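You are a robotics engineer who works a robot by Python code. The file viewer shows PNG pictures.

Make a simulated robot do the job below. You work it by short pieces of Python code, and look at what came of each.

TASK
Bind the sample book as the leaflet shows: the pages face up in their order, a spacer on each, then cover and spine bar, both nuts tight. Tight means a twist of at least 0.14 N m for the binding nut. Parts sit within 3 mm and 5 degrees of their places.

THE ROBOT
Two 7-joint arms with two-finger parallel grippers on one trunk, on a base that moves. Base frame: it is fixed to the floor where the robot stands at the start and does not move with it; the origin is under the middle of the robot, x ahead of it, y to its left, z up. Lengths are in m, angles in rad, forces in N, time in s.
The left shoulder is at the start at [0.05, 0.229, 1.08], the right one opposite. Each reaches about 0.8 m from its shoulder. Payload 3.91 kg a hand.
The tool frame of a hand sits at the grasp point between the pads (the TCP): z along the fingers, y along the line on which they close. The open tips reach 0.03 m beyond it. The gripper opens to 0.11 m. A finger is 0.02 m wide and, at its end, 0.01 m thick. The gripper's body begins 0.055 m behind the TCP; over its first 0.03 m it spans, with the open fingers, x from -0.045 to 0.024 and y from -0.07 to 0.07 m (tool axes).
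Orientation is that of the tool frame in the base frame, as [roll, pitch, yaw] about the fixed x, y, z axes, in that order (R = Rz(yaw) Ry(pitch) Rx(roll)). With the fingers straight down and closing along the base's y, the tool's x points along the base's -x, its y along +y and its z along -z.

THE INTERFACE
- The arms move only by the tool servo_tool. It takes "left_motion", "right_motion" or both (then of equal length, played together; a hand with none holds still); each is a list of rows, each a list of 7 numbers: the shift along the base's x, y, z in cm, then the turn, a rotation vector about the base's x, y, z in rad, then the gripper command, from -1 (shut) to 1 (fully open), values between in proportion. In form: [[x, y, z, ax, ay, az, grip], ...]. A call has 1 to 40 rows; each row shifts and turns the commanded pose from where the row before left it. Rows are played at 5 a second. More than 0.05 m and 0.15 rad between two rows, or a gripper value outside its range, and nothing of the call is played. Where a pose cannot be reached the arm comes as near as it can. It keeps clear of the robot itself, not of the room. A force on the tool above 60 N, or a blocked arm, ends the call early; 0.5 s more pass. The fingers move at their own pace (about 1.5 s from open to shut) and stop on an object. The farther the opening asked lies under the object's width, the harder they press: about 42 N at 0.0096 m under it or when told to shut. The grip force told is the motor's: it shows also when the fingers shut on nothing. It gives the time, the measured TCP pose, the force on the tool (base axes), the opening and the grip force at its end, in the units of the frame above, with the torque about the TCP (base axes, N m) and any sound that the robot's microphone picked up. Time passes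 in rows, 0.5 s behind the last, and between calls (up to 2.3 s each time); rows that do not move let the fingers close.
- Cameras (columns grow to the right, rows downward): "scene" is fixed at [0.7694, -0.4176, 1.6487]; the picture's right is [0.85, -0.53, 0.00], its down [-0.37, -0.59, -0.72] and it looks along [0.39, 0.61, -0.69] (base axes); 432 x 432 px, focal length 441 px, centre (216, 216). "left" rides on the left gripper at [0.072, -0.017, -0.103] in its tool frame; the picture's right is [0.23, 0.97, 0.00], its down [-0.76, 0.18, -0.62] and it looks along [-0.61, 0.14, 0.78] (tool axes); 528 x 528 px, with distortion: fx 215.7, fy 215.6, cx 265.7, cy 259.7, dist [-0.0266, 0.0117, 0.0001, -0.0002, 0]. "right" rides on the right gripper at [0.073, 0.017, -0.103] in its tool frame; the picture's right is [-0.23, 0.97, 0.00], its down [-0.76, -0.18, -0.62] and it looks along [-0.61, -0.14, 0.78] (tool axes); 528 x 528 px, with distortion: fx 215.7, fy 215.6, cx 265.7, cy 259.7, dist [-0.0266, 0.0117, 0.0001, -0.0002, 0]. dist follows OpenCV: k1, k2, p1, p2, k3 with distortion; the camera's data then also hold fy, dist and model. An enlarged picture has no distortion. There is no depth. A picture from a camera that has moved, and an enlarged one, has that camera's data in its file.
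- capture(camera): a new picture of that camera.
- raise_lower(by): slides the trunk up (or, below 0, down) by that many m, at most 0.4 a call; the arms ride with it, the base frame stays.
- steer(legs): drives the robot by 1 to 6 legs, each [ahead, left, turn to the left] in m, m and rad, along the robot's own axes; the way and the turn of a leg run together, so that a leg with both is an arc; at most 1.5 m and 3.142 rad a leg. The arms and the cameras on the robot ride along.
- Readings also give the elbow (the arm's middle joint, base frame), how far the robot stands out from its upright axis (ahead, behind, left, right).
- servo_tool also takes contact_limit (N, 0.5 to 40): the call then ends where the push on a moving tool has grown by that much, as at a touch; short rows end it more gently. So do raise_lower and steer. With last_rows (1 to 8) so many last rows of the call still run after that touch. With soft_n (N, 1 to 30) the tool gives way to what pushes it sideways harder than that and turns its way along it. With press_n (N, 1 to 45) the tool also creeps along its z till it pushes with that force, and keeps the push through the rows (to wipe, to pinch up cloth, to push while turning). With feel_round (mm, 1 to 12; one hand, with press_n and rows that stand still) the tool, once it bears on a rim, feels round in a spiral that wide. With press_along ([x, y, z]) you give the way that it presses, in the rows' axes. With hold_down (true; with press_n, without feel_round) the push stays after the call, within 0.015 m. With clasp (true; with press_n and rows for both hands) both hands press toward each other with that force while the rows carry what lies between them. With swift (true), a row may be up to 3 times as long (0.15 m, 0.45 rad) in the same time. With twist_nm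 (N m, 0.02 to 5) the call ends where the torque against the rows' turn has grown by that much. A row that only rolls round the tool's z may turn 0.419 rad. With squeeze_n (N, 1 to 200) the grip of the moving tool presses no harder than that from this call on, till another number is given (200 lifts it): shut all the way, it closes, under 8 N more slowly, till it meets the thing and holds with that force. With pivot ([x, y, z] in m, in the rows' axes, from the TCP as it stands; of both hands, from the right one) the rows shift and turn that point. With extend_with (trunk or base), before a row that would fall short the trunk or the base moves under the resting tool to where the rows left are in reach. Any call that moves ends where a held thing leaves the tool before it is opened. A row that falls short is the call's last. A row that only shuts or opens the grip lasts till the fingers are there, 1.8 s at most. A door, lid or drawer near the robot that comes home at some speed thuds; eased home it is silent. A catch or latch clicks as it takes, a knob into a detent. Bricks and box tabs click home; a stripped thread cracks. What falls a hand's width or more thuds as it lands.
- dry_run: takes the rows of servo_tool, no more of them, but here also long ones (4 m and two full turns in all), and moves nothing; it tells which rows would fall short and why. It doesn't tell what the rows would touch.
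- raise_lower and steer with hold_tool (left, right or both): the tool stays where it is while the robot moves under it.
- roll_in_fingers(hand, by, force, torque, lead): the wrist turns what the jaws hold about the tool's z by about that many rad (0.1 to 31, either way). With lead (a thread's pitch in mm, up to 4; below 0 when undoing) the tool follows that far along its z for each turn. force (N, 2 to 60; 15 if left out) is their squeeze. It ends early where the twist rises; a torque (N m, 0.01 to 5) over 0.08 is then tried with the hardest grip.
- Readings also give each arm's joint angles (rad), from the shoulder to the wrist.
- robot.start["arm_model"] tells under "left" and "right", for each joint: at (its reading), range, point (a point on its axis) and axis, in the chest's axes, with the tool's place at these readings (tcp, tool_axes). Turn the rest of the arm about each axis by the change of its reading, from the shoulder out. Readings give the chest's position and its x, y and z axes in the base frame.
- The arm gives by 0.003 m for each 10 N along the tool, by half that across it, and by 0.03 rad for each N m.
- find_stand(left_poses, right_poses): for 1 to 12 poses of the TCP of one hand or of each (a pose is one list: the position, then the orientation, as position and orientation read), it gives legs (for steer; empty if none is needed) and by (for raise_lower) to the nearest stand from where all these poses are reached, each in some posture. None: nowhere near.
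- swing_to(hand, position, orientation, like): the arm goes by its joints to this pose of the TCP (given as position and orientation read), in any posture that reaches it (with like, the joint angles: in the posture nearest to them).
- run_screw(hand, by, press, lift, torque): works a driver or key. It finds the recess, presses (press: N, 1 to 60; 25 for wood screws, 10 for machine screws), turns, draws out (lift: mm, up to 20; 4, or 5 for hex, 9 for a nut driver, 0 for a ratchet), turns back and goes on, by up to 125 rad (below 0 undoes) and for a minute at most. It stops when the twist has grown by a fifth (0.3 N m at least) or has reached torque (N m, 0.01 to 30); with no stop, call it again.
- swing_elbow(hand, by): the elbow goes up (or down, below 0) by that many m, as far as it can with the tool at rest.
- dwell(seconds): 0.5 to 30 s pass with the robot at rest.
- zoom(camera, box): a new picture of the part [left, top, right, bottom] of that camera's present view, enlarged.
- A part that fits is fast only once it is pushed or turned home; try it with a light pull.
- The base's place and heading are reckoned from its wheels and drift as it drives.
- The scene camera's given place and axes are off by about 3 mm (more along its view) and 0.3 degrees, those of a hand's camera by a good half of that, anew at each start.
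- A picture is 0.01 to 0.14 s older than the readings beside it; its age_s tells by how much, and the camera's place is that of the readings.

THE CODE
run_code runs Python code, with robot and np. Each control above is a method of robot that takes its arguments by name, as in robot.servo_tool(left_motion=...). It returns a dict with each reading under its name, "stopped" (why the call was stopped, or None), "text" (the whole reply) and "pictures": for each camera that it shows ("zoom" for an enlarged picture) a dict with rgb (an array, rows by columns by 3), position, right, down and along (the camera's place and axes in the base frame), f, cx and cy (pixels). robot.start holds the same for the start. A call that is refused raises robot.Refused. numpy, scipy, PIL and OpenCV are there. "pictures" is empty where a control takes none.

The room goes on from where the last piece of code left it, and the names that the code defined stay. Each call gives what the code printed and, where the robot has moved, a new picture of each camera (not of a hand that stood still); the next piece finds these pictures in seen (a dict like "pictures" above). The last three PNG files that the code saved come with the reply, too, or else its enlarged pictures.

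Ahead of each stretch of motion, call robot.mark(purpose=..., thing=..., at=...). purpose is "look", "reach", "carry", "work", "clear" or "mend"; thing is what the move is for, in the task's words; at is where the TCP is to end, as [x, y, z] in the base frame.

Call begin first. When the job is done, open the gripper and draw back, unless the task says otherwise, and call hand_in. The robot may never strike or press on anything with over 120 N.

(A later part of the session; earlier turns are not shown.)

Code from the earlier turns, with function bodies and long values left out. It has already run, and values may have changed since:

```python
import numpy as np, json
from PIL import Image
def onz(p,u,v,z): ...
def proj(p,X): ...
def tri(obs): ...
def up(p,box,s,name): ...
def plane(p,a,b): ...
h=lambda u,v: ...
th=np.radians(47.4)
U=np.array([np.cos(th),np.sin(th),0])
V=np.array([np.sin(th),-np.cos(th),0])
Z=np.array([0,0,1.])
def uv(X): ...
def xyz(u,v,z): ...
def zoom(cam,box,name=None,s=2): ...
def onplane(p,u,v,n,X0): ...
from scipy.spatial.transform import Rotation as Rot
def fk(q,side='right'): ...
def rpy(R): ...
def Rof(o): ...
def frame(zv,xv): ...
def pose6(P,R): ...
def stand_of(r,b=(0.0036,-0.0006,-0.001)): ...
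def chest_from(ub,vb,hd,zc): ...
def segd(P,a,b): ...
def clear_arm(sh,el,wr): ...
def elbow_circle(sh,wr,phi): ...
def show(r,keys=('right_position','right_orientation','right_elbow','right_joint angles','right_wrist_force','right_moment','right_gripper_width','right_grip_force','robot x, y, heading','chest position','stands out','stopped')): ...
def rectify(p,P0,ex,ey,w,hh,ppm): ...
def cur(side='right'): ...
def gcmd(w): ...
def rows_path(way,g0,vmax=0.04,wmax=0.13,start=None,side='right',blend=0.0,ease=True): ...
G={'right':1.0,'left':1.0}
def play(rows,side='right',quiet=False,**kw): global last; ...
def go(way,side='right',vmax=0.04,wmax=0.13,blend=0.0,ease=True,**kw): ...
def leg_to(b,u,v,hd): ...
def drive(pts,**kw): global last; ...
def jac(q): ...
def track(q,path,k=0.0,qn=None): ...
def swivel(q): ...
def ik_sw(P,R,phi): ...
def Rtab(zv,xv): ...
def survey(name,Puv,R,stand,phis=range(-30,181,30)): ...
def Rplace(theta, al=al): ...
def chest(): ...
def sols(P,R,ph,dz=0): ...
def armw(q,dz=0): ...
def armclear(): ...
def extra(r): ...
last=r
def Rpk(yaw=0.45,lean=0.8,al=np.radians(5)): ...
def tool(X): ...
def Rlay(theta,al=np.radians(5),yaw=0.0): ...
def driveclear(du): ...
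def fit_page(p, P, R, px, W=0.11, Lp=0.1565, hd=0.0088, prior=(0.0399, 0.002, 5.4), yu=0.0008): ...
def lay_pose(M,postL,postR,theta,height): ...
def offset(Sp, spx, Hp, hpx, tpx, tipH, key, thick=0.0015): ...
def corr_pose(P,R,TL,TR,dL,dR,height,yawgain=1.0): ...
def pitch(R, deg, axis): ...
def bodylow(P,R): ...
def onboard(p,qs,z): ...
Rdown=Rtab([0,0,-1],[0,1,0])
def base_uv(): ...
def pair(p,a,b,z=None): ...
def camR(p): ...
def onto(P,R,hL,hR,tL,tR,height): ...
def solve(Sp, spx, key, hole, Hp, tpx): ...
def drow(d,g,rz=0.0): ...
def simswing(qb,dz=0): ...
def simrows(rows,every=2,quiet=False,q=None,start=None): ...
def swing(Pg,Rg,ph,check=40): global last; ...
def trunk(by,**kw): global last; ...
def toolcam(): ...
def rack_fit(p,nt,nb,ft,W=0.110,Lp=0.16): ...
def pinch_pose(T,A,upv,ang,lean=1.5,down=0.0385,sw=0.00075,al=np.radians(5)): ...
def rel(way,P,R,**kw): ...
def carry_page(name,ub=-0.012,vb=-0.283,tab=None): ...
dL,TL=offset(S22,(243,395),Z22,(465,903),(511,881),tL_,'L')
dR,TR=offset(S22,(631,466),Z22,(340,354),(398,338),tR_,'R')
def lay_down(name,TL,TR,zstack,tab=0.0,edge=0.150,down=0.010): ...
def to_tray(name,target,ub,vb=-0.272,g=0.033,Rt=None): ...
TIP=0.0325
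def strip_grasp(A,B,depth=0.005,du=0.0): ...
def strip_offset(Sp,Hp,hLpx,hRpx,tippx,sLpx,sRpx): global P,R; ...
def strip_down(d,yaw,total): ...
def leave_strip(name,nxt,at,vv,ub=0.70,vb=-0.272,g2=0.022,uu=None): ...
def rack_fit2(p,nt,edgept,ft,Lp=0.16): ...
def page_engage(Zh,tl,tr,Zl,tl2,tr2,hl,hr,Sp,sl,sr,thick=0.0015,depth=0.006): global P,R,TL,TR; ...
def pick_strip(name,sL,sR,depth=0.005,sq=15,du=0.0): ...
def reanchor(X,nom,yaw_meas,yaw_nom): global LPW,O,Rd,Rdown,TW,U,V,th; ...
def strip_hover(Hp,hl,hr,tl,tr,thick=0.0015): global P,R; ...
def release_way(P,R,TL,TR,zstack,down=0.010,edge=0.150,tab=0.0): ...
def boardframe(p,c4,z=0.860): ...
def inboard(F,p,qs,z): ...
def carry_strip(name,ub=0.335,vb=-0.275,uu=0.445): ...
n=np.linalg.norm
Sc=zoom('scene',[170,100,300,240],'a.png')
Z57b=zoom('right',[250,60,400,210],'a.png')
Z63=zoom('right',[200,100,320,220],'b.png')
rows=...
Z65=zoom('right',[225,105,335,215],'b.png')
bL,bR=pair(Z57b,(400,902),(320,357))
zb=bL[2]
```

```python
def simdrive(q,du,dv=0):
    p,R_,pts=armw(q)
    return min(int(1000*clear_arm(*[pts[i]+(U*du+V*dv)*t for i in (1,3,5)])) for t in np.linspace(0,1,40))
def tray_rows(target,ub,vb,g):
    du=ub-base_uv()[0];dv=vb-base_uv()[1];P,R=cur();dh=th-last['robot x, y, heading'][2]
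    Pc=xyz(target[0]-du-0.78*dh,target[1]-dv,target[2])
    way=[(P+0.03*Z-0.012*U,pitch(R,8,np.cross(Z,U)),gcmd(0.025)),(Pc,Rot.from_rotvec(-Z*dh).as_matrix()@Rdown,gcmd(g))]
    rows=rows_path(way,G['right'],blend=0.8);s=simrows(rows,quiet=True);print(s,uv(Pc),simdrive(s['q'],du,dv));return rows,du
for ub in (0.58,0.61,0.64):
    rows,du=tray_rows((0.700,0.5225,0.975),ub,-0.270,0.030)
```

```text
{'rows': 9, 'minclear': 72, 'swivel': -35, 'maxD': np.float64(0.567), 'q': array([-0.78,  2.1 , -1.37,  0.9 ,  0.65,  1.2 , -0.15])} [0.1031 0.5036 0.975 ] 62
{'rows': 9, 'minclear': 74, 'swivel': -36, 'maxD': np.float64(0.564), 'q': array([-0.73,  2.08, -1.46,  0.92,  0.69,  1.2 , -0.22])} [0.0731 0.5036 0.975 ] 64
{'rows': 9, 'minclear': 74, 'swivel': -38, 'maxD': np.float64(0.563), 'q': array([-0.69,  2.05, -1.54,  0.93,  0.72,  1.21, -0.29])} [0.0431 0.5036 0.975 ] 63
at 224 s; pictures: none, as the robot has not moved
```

```python
ub=0.605
rows,du=tray_rows((0.700,0.5225,0.975),ub,-0.270,0.030)
robot.mark(purpose='reach',thing='spine bar',at=xyz(0.700,0.5225,0.905).tolist())
r=play(rows);print(armclear(),driveclear(du));assert driveclear(du)>40 and not r['stopped']
r=drive([(ub,-0.270,0.0)]);print(armclear())
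Z68=zoom('right',[170,60,370,260],'a.png');S68=zoom('scene',[120,285,240,405],'b.png')
```

```text
{'rows': 9, 'minclear': 74, 'swivel': -36, 'maxD': np.float64(0.564), 'q': array([-0.74,  2.08, -1.44,  0.92,  0.68,  1.2 , -0.21])} [0.0781 0.5036 0.975 ] 62
right_position=[0.8422, -0.1998, 0.976]; right_orientation=[-3.139, -0.004, -0.717]; right_elbow=[0.6612, 0.0248, 1.2535]; right_joint angles=[-0.768, 2.075, -1.463, 0.915, 0.728, 1.218, -0.227]; right_wrist_force=[0.2, 0.5, -0.6]; right_moment=[0.0, 0.01, -0.03]; right_gripper_width=0.0302; right_grip_force=0.1; robot x, y, heading=[0.1833, 0.2505, 0.852]; chest position=[0.1828, 0.2493, 1.1613]; stands out=[0.576, 0.295, 0.456, 0.893]; stopped=None
   TCP uv [0.078  0.5042 0.976 ] elbow uv [0.13   0.2205 1.2535] base uv [-0.011  -0.2889] -0.43
   >> ["right joints allow a turn about the tool's z of: [3.316, -3.142]", 'stops so far: 1']
{'clear': 71, 'swivel': np.float64(-38.5), 'D': np.float64(0.565)} 57
right_position=[1.2636, 0.2653, 0.9763]; right_orientation=[3.139, -0.006, -0.701]; right_elbow=[1.0782, 0.4878, 1.2521]; right_joint angles=[-0.773, 2.08, -1.459, 0.92, 0.724, 1.215, -0.223]; right_wrist_force=[-0.4, -1.5, -0.1]; right_moment=[0.01, 0.04, -0.01]; right_gripper_width=0.0302; right_grip_force=0.0; robot x, y, heading=[0.5924, 0.7029, 0.871]; chest position=[0.5954, 0.7044, 1.1608]; stands out=[0.577, 0.295, 0.456, 0.893]; stopped=None
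   TCP uv [0.7054 0.5199 0.9763] elbow uv [0.753  0.2342 1.2521] base uv [ 0.5988 -0.2742] 0.65
[[0.616, -0.017, 0.008]] 230.0 ['stops so far: 1']
{'clear': 138, 'swivel': np.float64(-38.6), 'D': np.float64(0.564)}
at 230 s; pictures: scene, right, left, a.png, b.png
```

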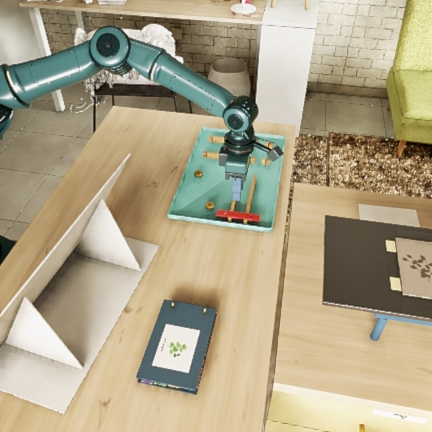

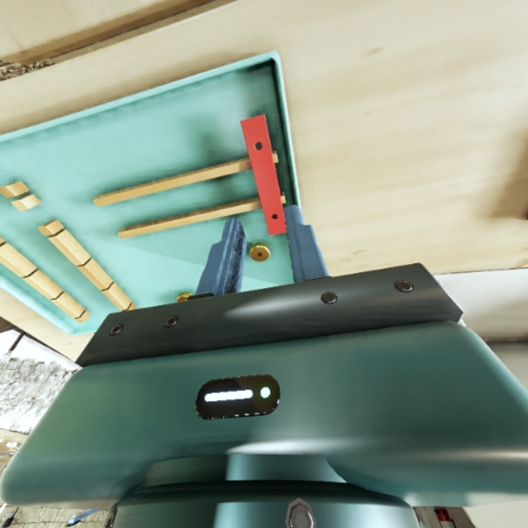

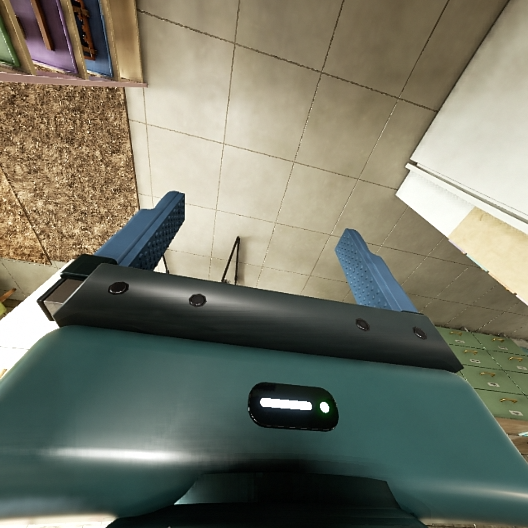

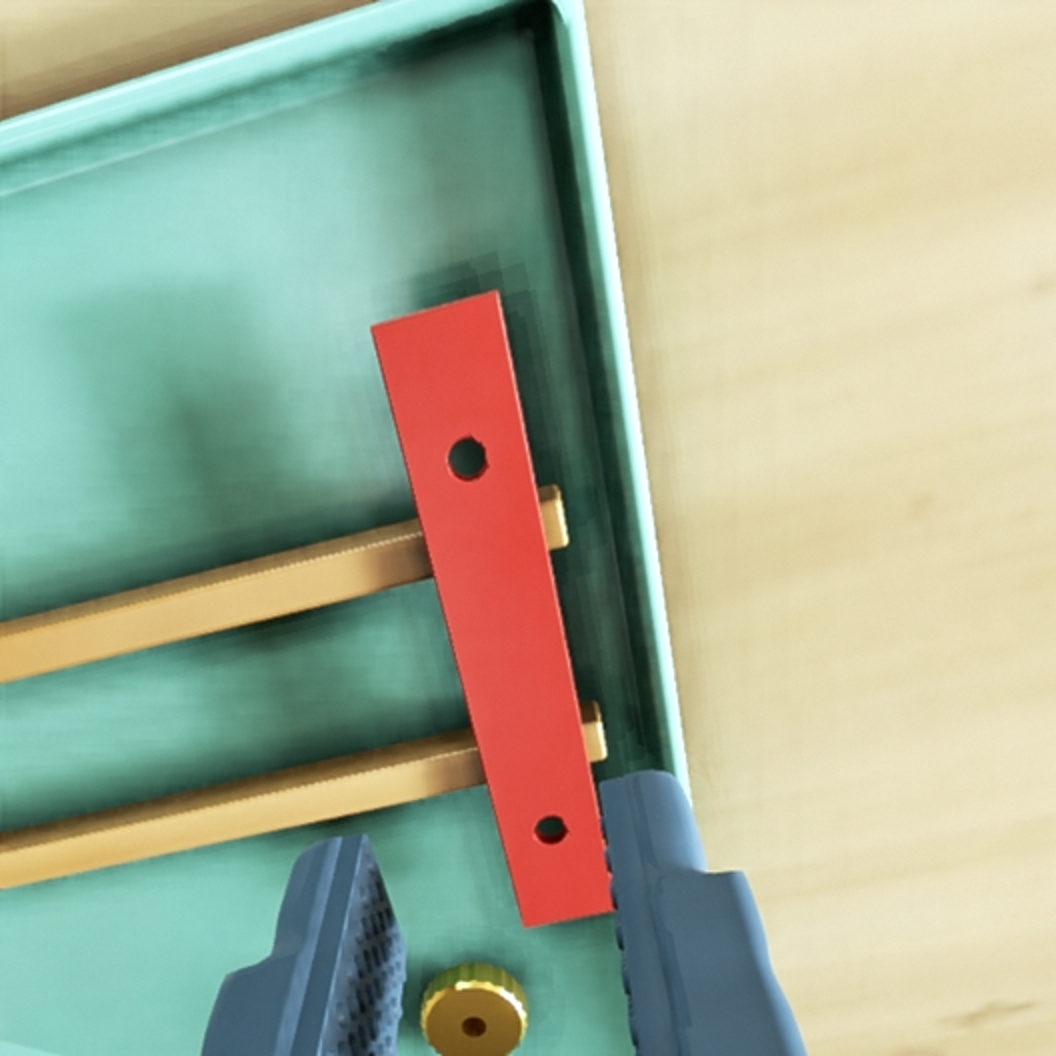

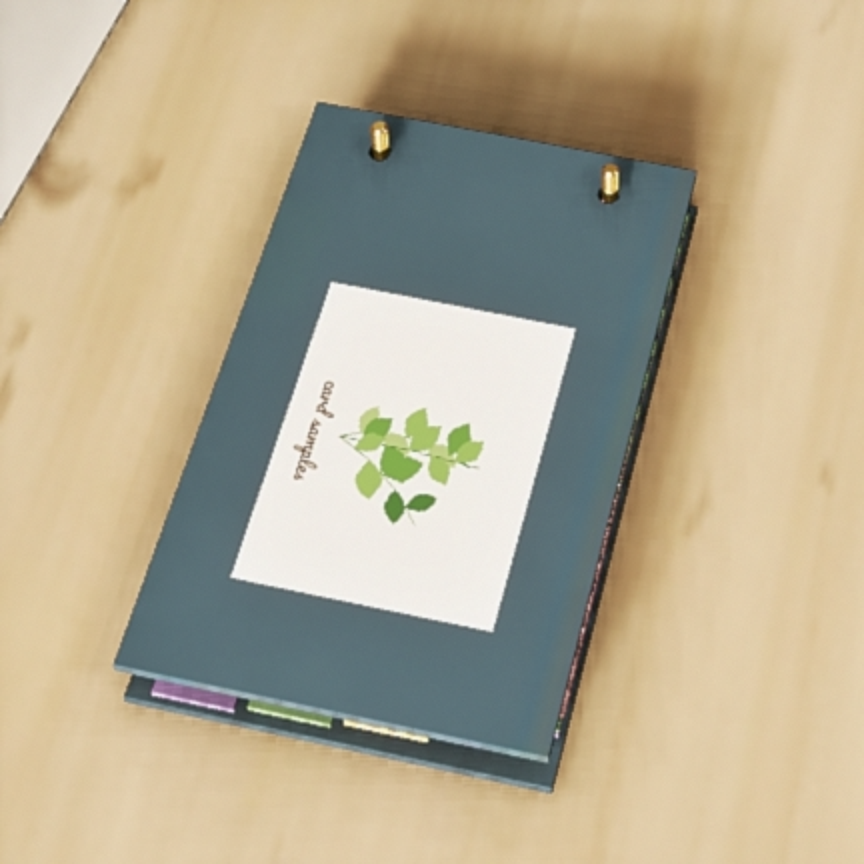

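```python
sL,sR=pair(Z68,(550,829),(468,458))
Z68n=zoom('right',[235,230,285,280],'b.png')
assert abs(sL[2]-0.877)<0.002
r=pick_strip('spine bar',sL,sR,depth=0.005)
Z69=zoom('right',[200,150,330,280],'a.png')
```

```text
L [0.7026 0.4895 0.8756] R [0.7028 0.5576 0.8756] yaw 0.2 len 0.0681
[0.7027 0.5236 0.9031] {'rows': 8, 'minclear': 111, 'swivel': -34, 'maxD': np.float64(0.573), 'q': array([-0.91,  1.95, -1.23,  0.84,  0.67,  1.1 , -0.18])}
right_position=[1.2621, 0.2613, 0.9033]; right_orientation=[-3.137, -0.001, -0.711]; right_elbow=[1.0776, 0.4613, 1.2213]; right_joint angles=[-0.822, 1.944, -1.25, 0.86, 0.602, 1.082, -0.166]; right_wrist_force=[0.6, 0.6, 0.6]; right_moment=[0.03, 0.0, -0.03]; right_gripper_width=0.0302; right_grip_force=0.1; robot x, y, heading=[0.5925, 0.7031, 0.871]; chest position=[0.5969, 0.7046, 1.161]; stands out=[0.576, 0.295, 0.456, 0.896]; stopped=None
   TCP uv [0.7014 0.5214 0.9033] elbow uv [0.7325 0.251  1.2213] base uv [ 0.599  -0.2743] 0.65
   >> ["right joints allow a turn about the tool's z of: [3.142, -3.142]", 'stops so far: 1']
at 232 s; pictures: scene, right, b.png, a.png
```

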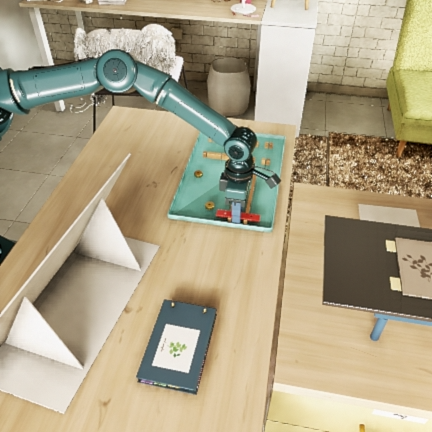

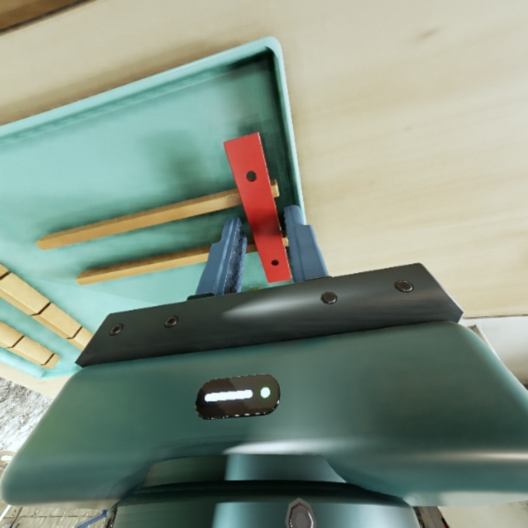

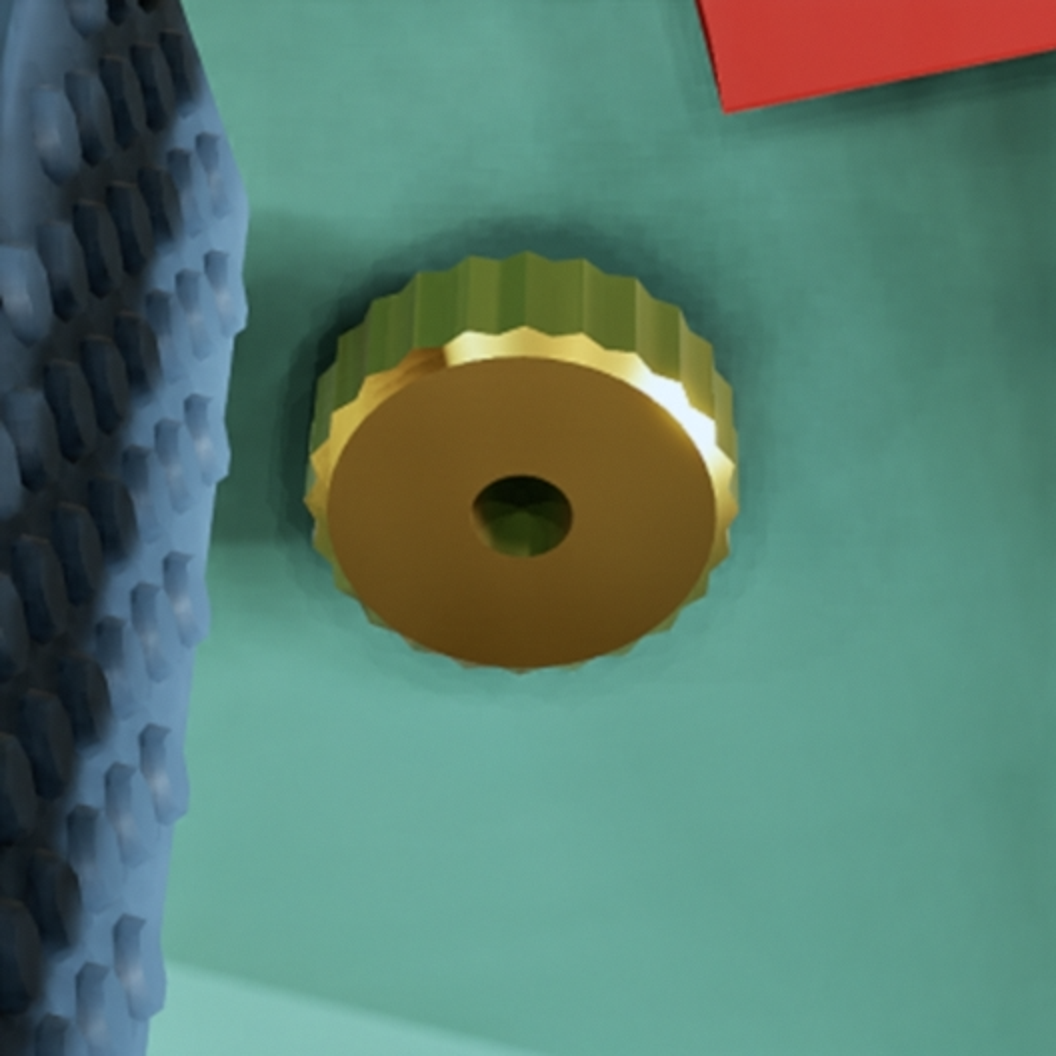

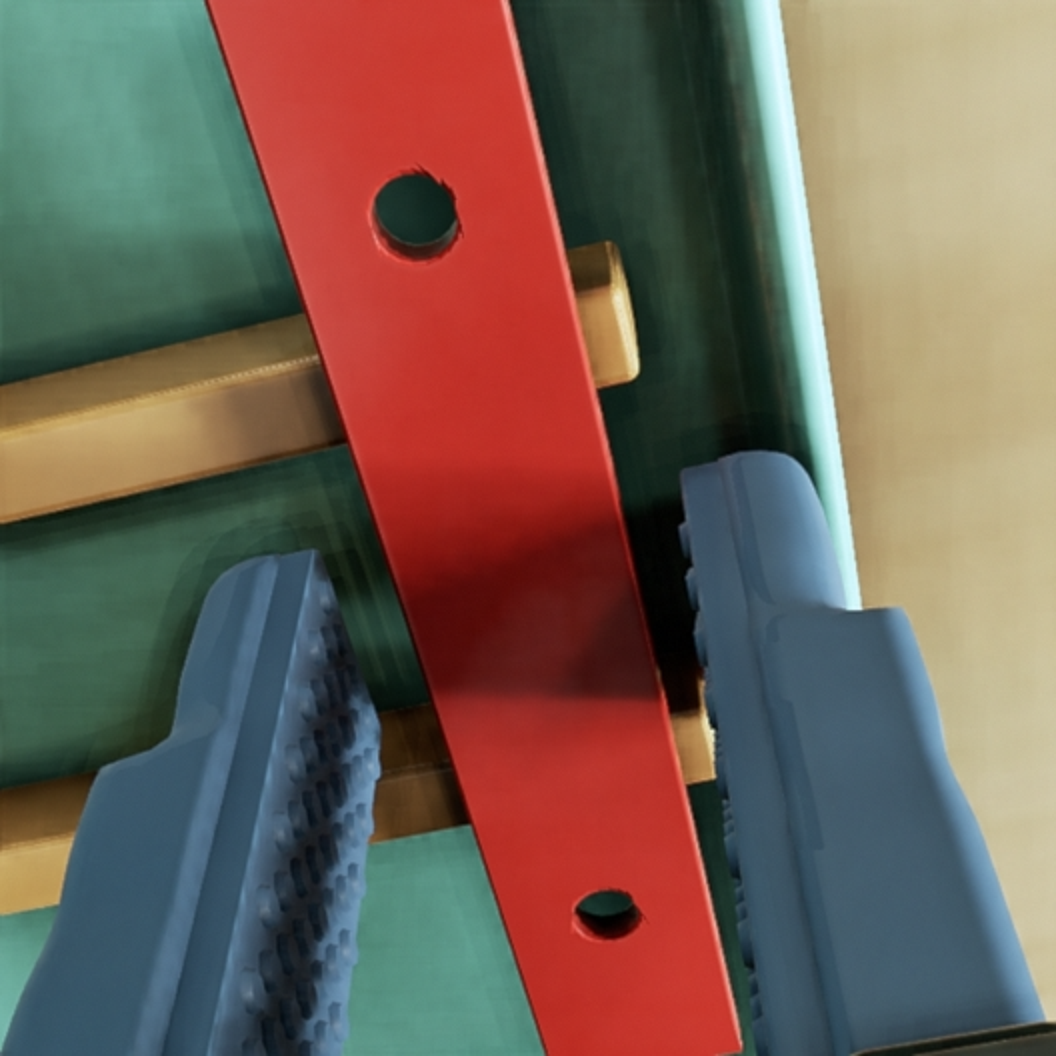

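```python
P,R=toolcam();a,b=pair(Z69,(607,914),(416,215));print(tool(a),tool(b))
assert abs(tool(a)[1])<0.002 and 0.025<tool(a)[2]<0.030
r=play([[0,0,0,0,0,0,-1.0]],squeeze_n=20);print(last['right_gripper_width'])
assert 0.017<last['right_gripper_width']<0.022
r=carry_strip('spine bar',ub=0.335,vb=-0.275,uu=0.45)
Z70=zoom('right',[200,80,410,290],'a.png');S70=zoom('scene',[150,250,222,322],'b.png')
```

```text
L [0.7033 0.4893 0.8761] R [0.7036 0.5574 0.8761] yaw 0.3 len 0.0681
[-0.0336  0.0003  0.0277] [0.0345 0.     0.0278]
right_position=[1.2631, 0.2629, 0.9046]; right_orientation=[-3.137, -0.001, -0.711]; right_elbow=[1.0776, 0.4613, 1.2213]; right_joint angles=[-0.824, 1.946, -1.248, 0.86, 0.6, 1.082, -0.162]; right_wrist_force=[0.4, -0.1, 0.3]; right_moment=[0.02, -0.01, -0.01]; right_gripper_width=0.0191; right_grip_force=20.5; robot x, y, heading=[0.5925, 0.7031, 0.871]; chest position=[0.5969, 0.7046, 1.161]; stands out=[0.576, 0.295, 0.456, 0.896]; stopped=None
   TCP uv [0.7033 0.5211 0.9046] elbow uv [0.7325 0.251  1.2213] base uv [ 0.599  -0.2743] 0.65
   >> ["right joints allow a turn about the tool's z of: [3.142, -3.142]", 'stops so far: 1']
0.0191
{'rows': 5, 'minclear': 115, 'swivel': -33, 'maxD': np.float64(0.569), 'q': array([-0.69,  2.28, -1.42,  1.29,  0.68,  1.04, -0.26])} [0.7223 0.4637 0.975 ]
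right_position=[1.2336, 0.314, 0.973]; right_orientation=[3.136, 0.001, -0.709]; right_elbow=[1.0727, 0.5262, 1.3031]; right_joint angles=[-0.691, 2.272, -1.422, 1.281, 0.675, 1.042, -0.258]; right_wrist_force=[-0.4, -0.2, -0.2]; right_moment=[0.03, 0.02, 0.0]; right_gripper_width=0.0191; right_grip_force=19.8; robot x, y, heading=[0.5926, 0.7031, 0.871]; chest position=[0.5963, 0.704, 1.1611]; stands out=[0.576, 0.295, 0.457, 0.839]; stopped=None
   TCP uv [0.7227 0.4654 0.973 ] elbow uv [0.7785 0.205  1.3031] base uv [ 0.5991 -0.2742] 0.65
   >> ["right joints allow a turn about the tool's z of: [3.316, -3.665]", 'stops so far: 1']
{'clear': 148, 'swivel': np.float64(-32.9), 'D': np.float64(0.513)} 66
right_position=[1.0589, 0.109, 0.974]; right_orientation=[3.137, 0.002, -0.723]; right_elbow=[0.9015, 0.3249, 1.303]; right_joint angles=[-0.691, 2.274, -1.421, 1.281, 0.674, 1.042, -0.258]; right_wrist_force=[0.4, -1.5, 0.2]; right_moment=[0.02, 0.0, 0.02]; right_gripper_width=0.0191; right_grip_force=20.1; robot x, y, heading=[0.4251, 0.5054, 0.863]; chest position=[0.4265, 0.5064, 1.1623]; stands out=[0.576, 0.295, 0.457, 0.839]; stopped=None
   TCP uv [0.4534 0.4668 0.974 ] elbow uv [0.5142 0.2067 1.303 ] base uv [ 0.34   -0.2721] 0.2
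[[-0.264, 0.002, -0.011]] 236.8 ['stops so far: 1']
{'clear': 75, 'swivel': np.float64(-32.8), 'D': np.float64(0.513)}
at 237 s; pictures: scene, right, left, a.png, b.png
```

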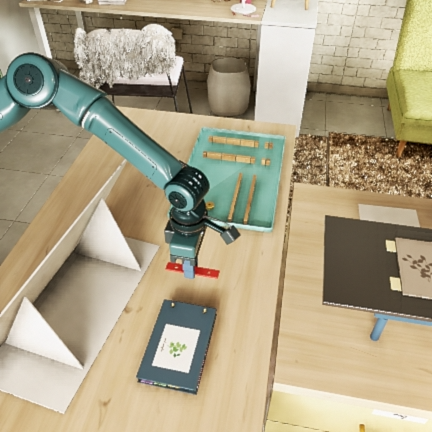

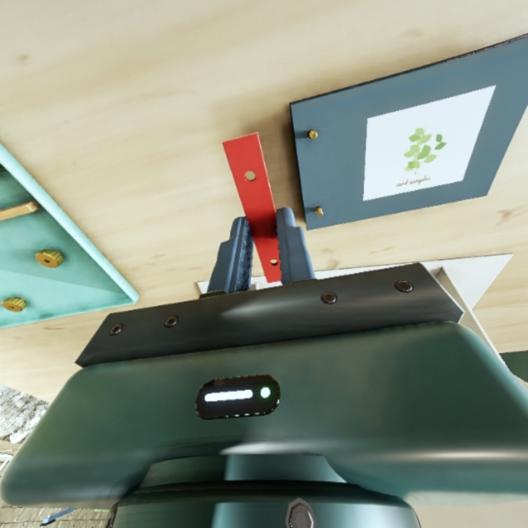

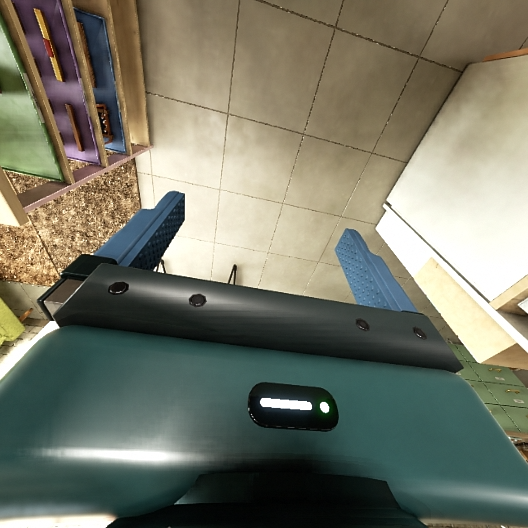

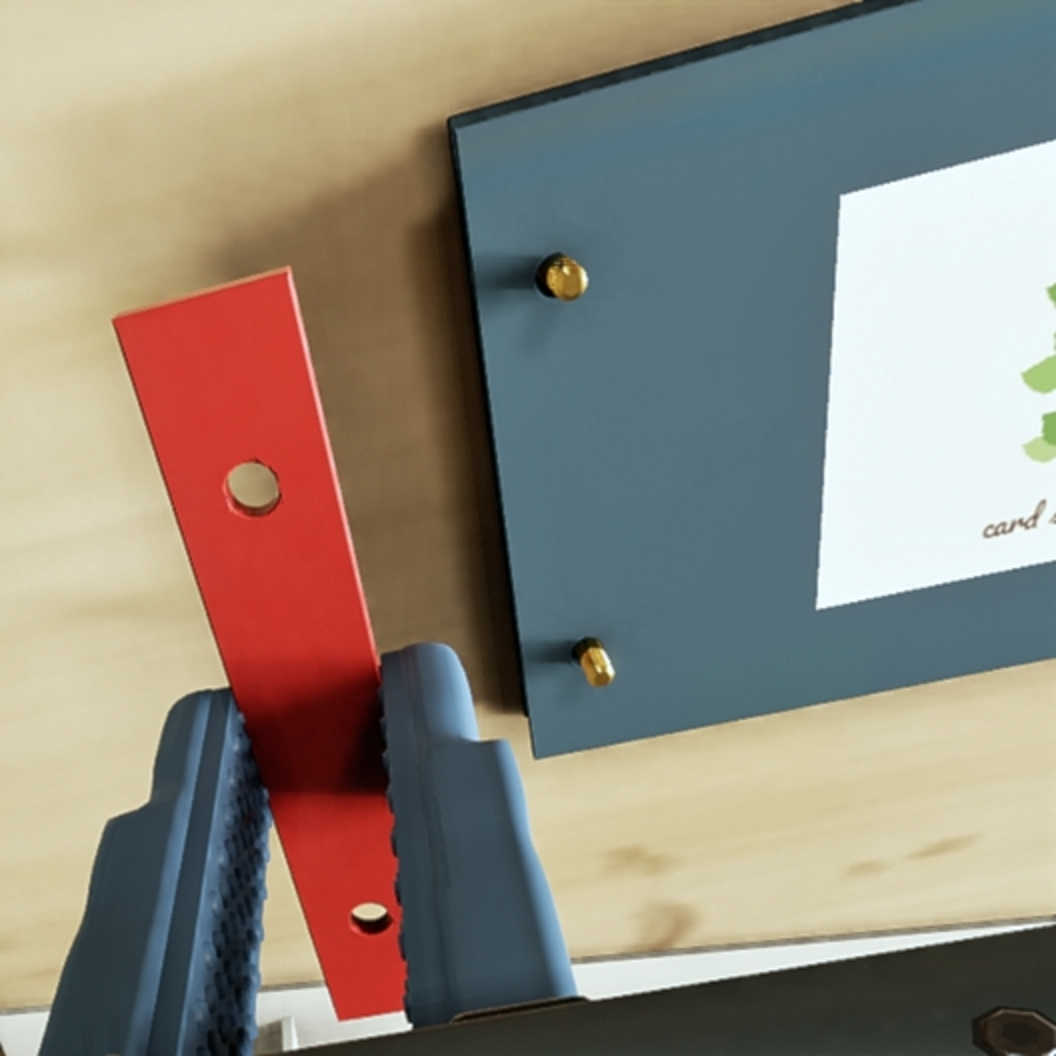

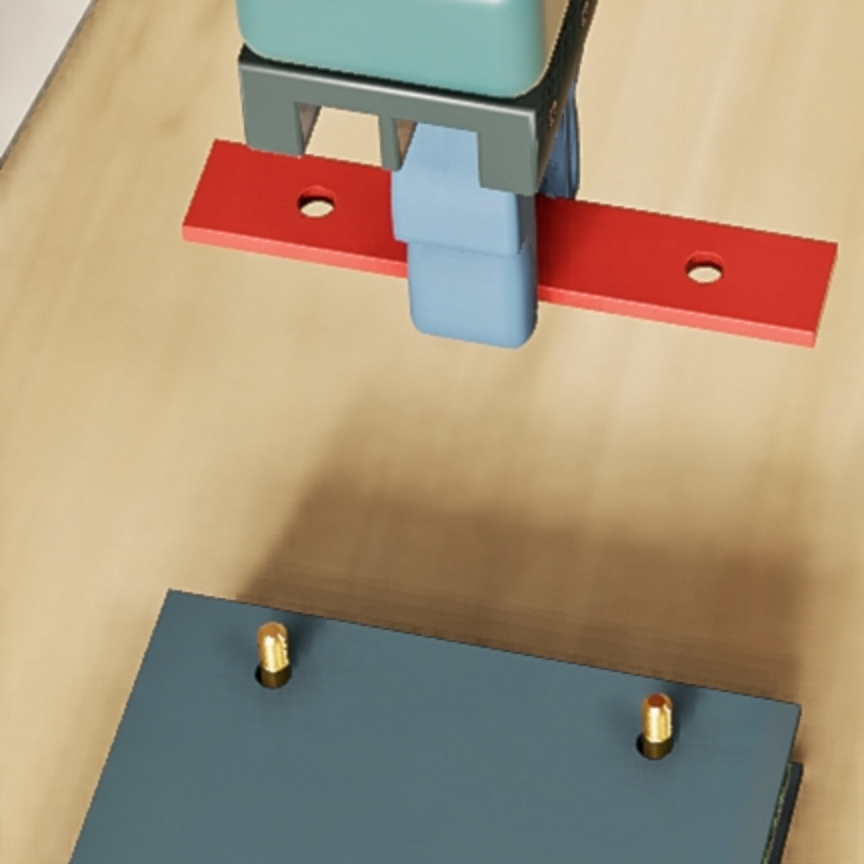

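```python
TS={'L':onz(S70,*h(273,628),0.8905),'R':onz(S70,*h(657,699),0.8905)}
r=strip_hover(Z70,(370,918),(252,487),(602,675),(569,281),thick=0.0035)
S71=zoom('scene',[150,268,222,340],'a.png');Z71=zoom('right',[200,150,330,280],'b.png')
```

```text
L [0.4544 0.4329 0.9468] R [0.4539 0.501  0.9468] yaw -0.37 len 0.0681
[-0.0331 -0.0004  0.0273] [ 0.035  -0.0005  0.0271]
L [0.4063 0.4344 0.8888] R [0.4059 0.5025 0.8888] yaw -0.31 len 0.0681
L [0.4063 0.4345 0.889 ] R [0.406  0.5026 0.889 ] yaw -0.31 len 0.068
yaw 0.06
{'rows': 6, 'minclear': 50, 'swivel': -31, 'maxD': np.float64(0.514), 'q': array([-0.66,  2.13, -1.44,  1.27,  0.69,  0.94, -0.36])}
right_position=[1.0279, 0.0716, 0.9216]; right_orientation=[3.135, 0.002, -0.723]; right_elbow=[0.8981, 0.284, 1.2801]; right_joint angles=[-0.635, 2.133, -1.445, 1.281, 0.672, 0.934, -0.354]; right_wrist_force=[0.0, 0.1, 0.3]; right_moment=[-0.01, -0.01, 0.03]; right_gripper_width=0.0191; right_grip_force=20.4; robot x, y, heading=[0.4247, 0.505, 0.863]; chest position=[0.4264, 0.5063, 1.1623]; stands out=[0.576, 0.295, 0.457, 0.84]; stopped=None
   TCP uv [0.4048 0.4678 0.9216] elbow uv [0.481  0.2308 1.2801] base uv [ 0.3394 -0.2721] 0.2
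   >> ["right joints allow a turn about the tool's z of: [3.491, -3.491]", 'stops so far: 1']
{'clear': 52, 'swivel': np.float64(-30.3), 'D': np.float64(0.513)} [0.4053 0.4676 0.9227]
at 238 s; pictures: scene, right, a.png, b.png
```

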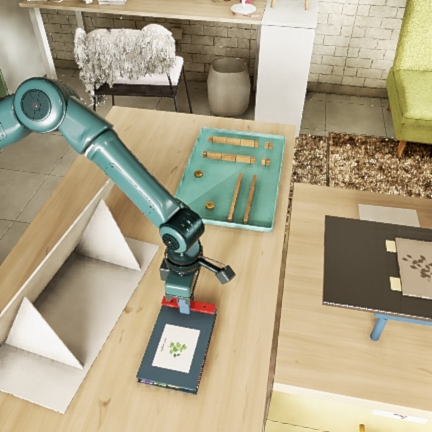

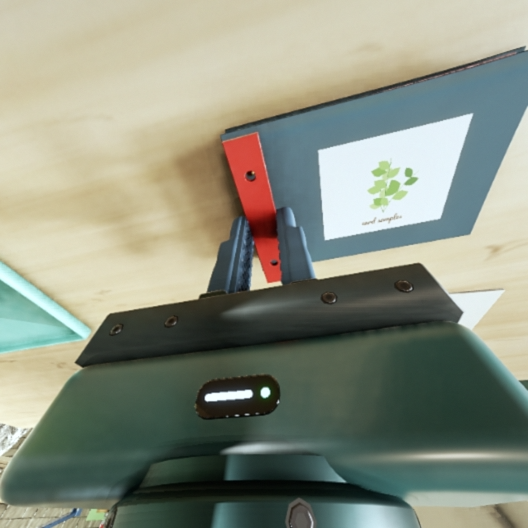

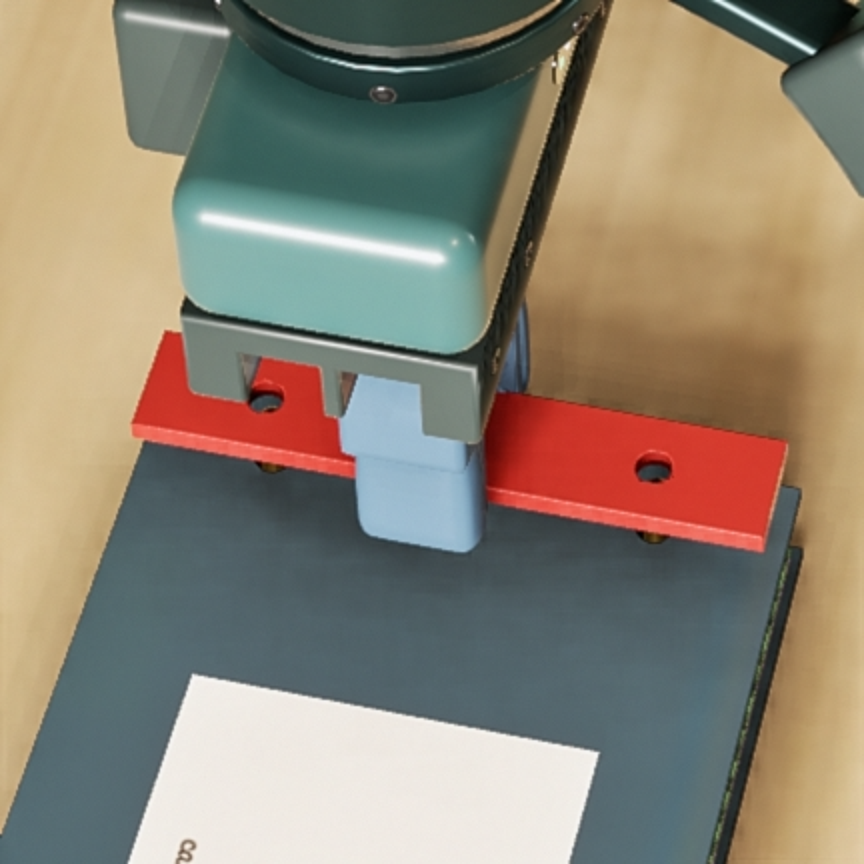

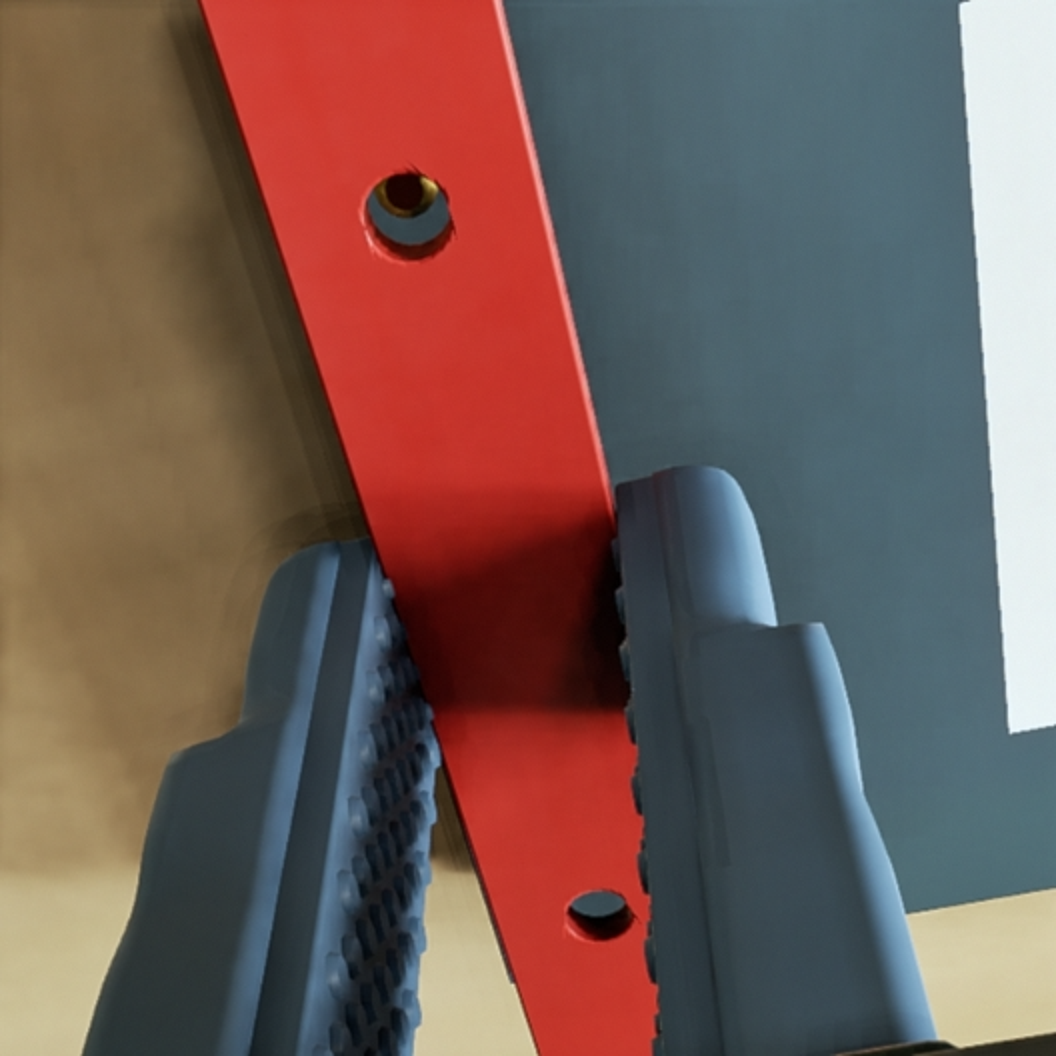

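```python
d,yaw,dep=strip_offset(S71,Z71,(598,914),(409,215),(404,188),(266,397),(654,467))
print(d,yaw,dep, d[2]+0.0144-(TIP-dep)-0.002)
```

```text
L [0.4068 0.4352 0.896 ] R [0.406  0.5033 0.896 ] yaw -0.68 len 0.0681
R [0.4065 0.5037 0.8905] [-0.12 -0.06]
hole-tip R [-0.56 -0.43  5.49] scene L,R [-0.88 -0.65  5.49] [-0.6  -0.32  5.49] yaw err 0.24 tip above holes 0.0276
[-0.00070633 -0.00059257  0.00549107] 0.004215730976275784 0.0276 0.01299107352032696
at 238 s; pictures: none, as the robot has not moved
```

```python
r=strip_down(d,yaw,0.0135);print(r['stopped'])
S72=zoom('scene',[150,268,222,340],'a.png');Z72=zoom('right',[200,150,330,280],'b.png')
```

```text
right_position=[1.0296, 0.0702, 0.9091]; right_orientation=[3.135, 0.0, -0.723]; right_elbow=[0.8994, 0.2815, 1.2711]; right_joint angles=[-0.648, 2.105, -1.412, 1.265, 0.661, 0.906, -0.344]; right_wrist_force=[1.5, -1.2, 2.0]; right_moment=[-0.03, 0.01, 0.03]; right_gripper_width=0.0191; right_grip_force=20.4; robot x, y, heading=[0.4248, 0.505, 0.863]; chest position=[0.4265, 0.5063, 1.1623]; stands out=[0.576, 0.295, 0.457, 0.841]; stopped=None
   TCP uv [0.4049 0.47   0.9091] elbow uv [0.48   0.2334 1.2711] base uv [ 0.3395 -0.272 ] 0.2
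   >> ["right joints allow a turn about the tool's z of: [3.491, -3.491]", 'stops so far: 1']
None
at 240 s; pictures: scene, right, a.png, b.png
```

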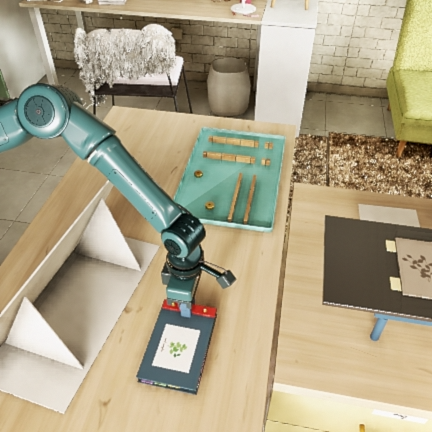

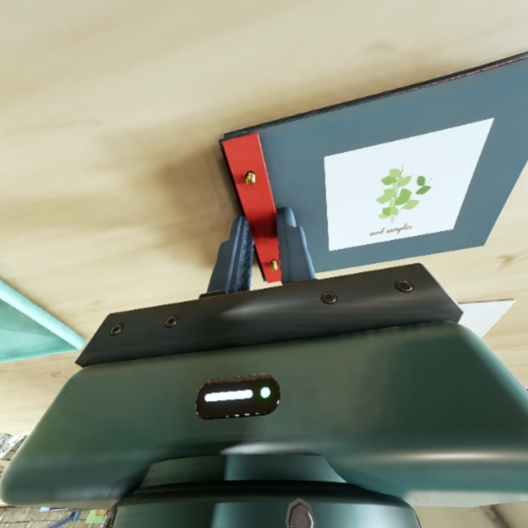

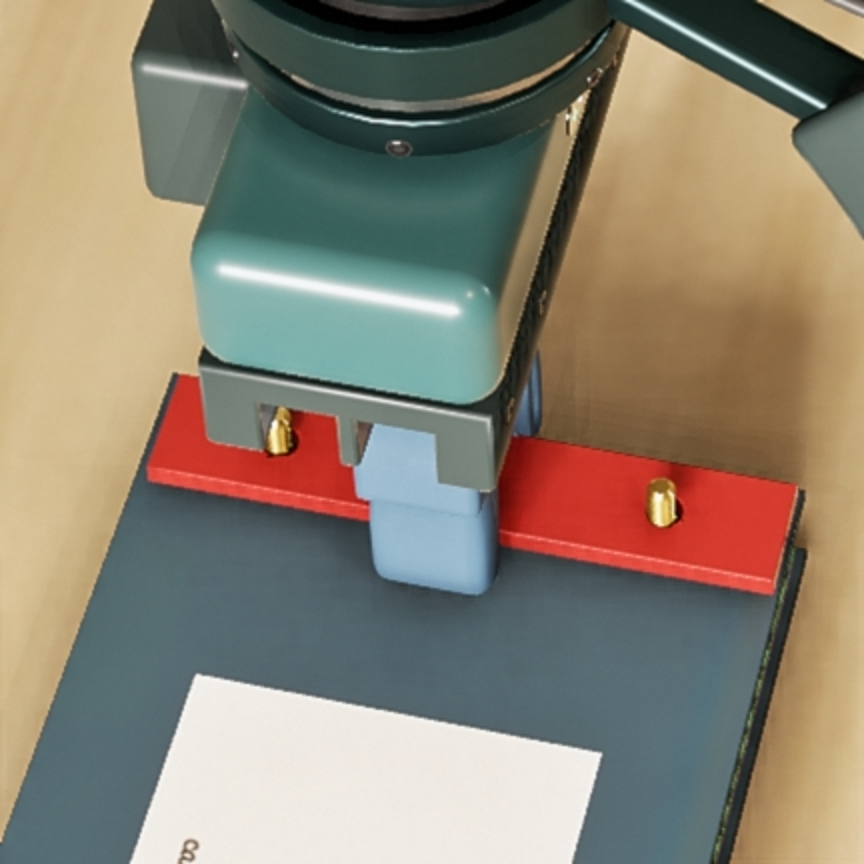

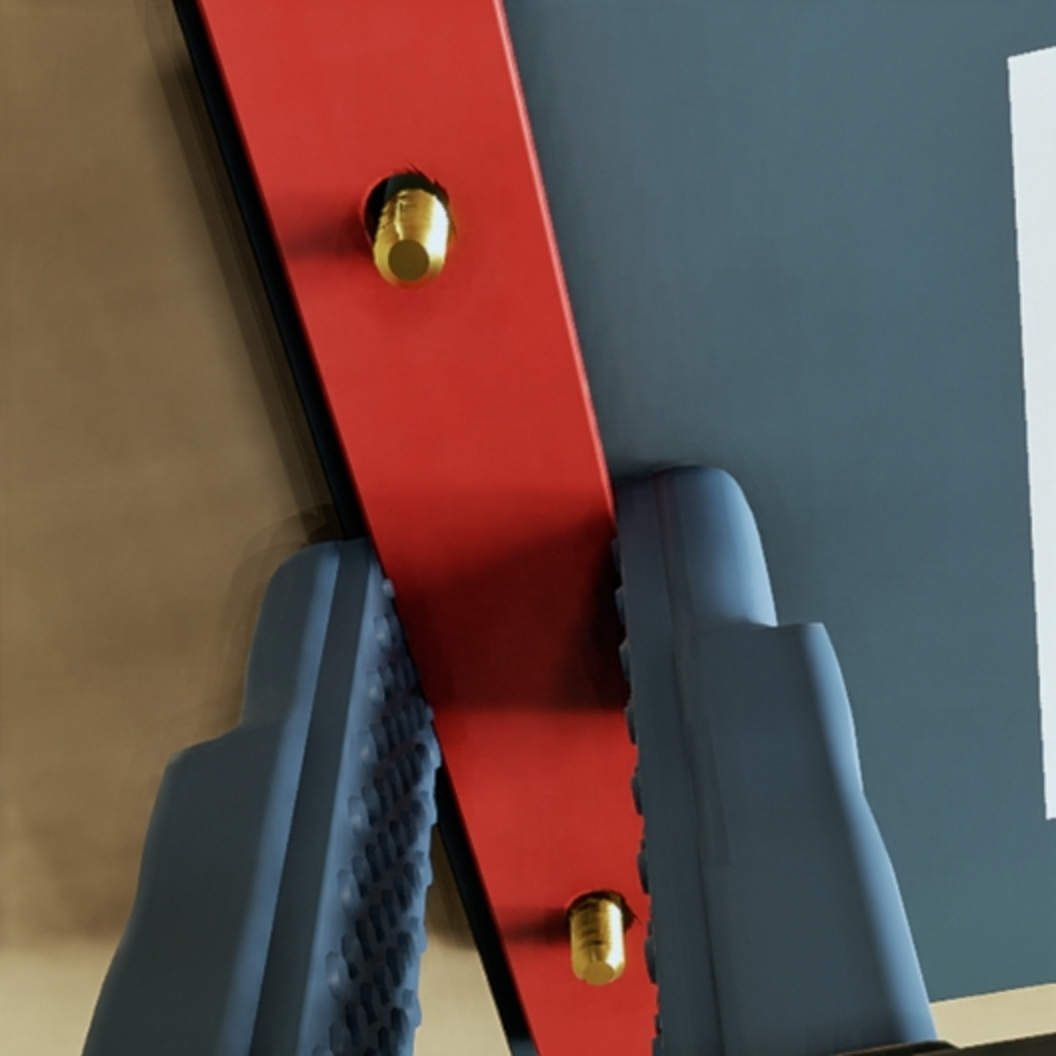

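```python
def crop(p,box,name,k=6):
    im=Image.fromarray(p['rgb']).crop([int(b/2) for b in box]);im.resize((im.width*k*2,im.height*k*2),Image.BICUBIC).save(name)
crop(Z63,(830,70,950,210),'a.png');crop(Z65,(100,400,220,520),'b.png')
nA,e=tri([(Z68n,*h(523,516))]+[(Z63,*h(866,149))]);print(uv(nA),e)
for z in (0.868,0.870,0.872):
    c=onz(Z68n,*h(523,516),z);print(z,uv(c),n(onz(Z68n,*h(328,516),z)-onz(Z68n,*h(716,516),z)),n(onz(Z68n,*h(304,498),z-0.001)-onz(Z68n,*h(739,512),z-0.001)),n(onz(Z68n,*h(472,516),z)-onz(Z68n,*h(573,516),z)))
print('scene',uv(onz(Sc,*h(275,645),0.871)),uv(onz(Sc,*h(205,449),0.871)), 'posts scene',uv(TS['L']),uv(TS['R']))
```

```text
[0.7286 0.4435 0.88  ] [array([ 3.5, 32.3]), array([ 2.8, -6.9])]
0.868 [0.7303 0.4393 0.868 ] 0.022482852032733938 0.02528435276036169 0.005852501173024111
0.87 [0.7299 0.4407 0.87  ] 0.022269643383774903 0.025045708562529044 0.005797000924820853
0.872 [0.7295 0.4422 0.872 ] 0.022056434734815687 0.02480706436469658 0.005741500676617594
scene [0.7076 0.449  0.871 ] [0.835  0.3961 0.871 ] posts scene [0.3794 0.4247 0.8905] [0.3748 0.4924 0.8905]
at 240 s; pictures: a.png, b.png
```

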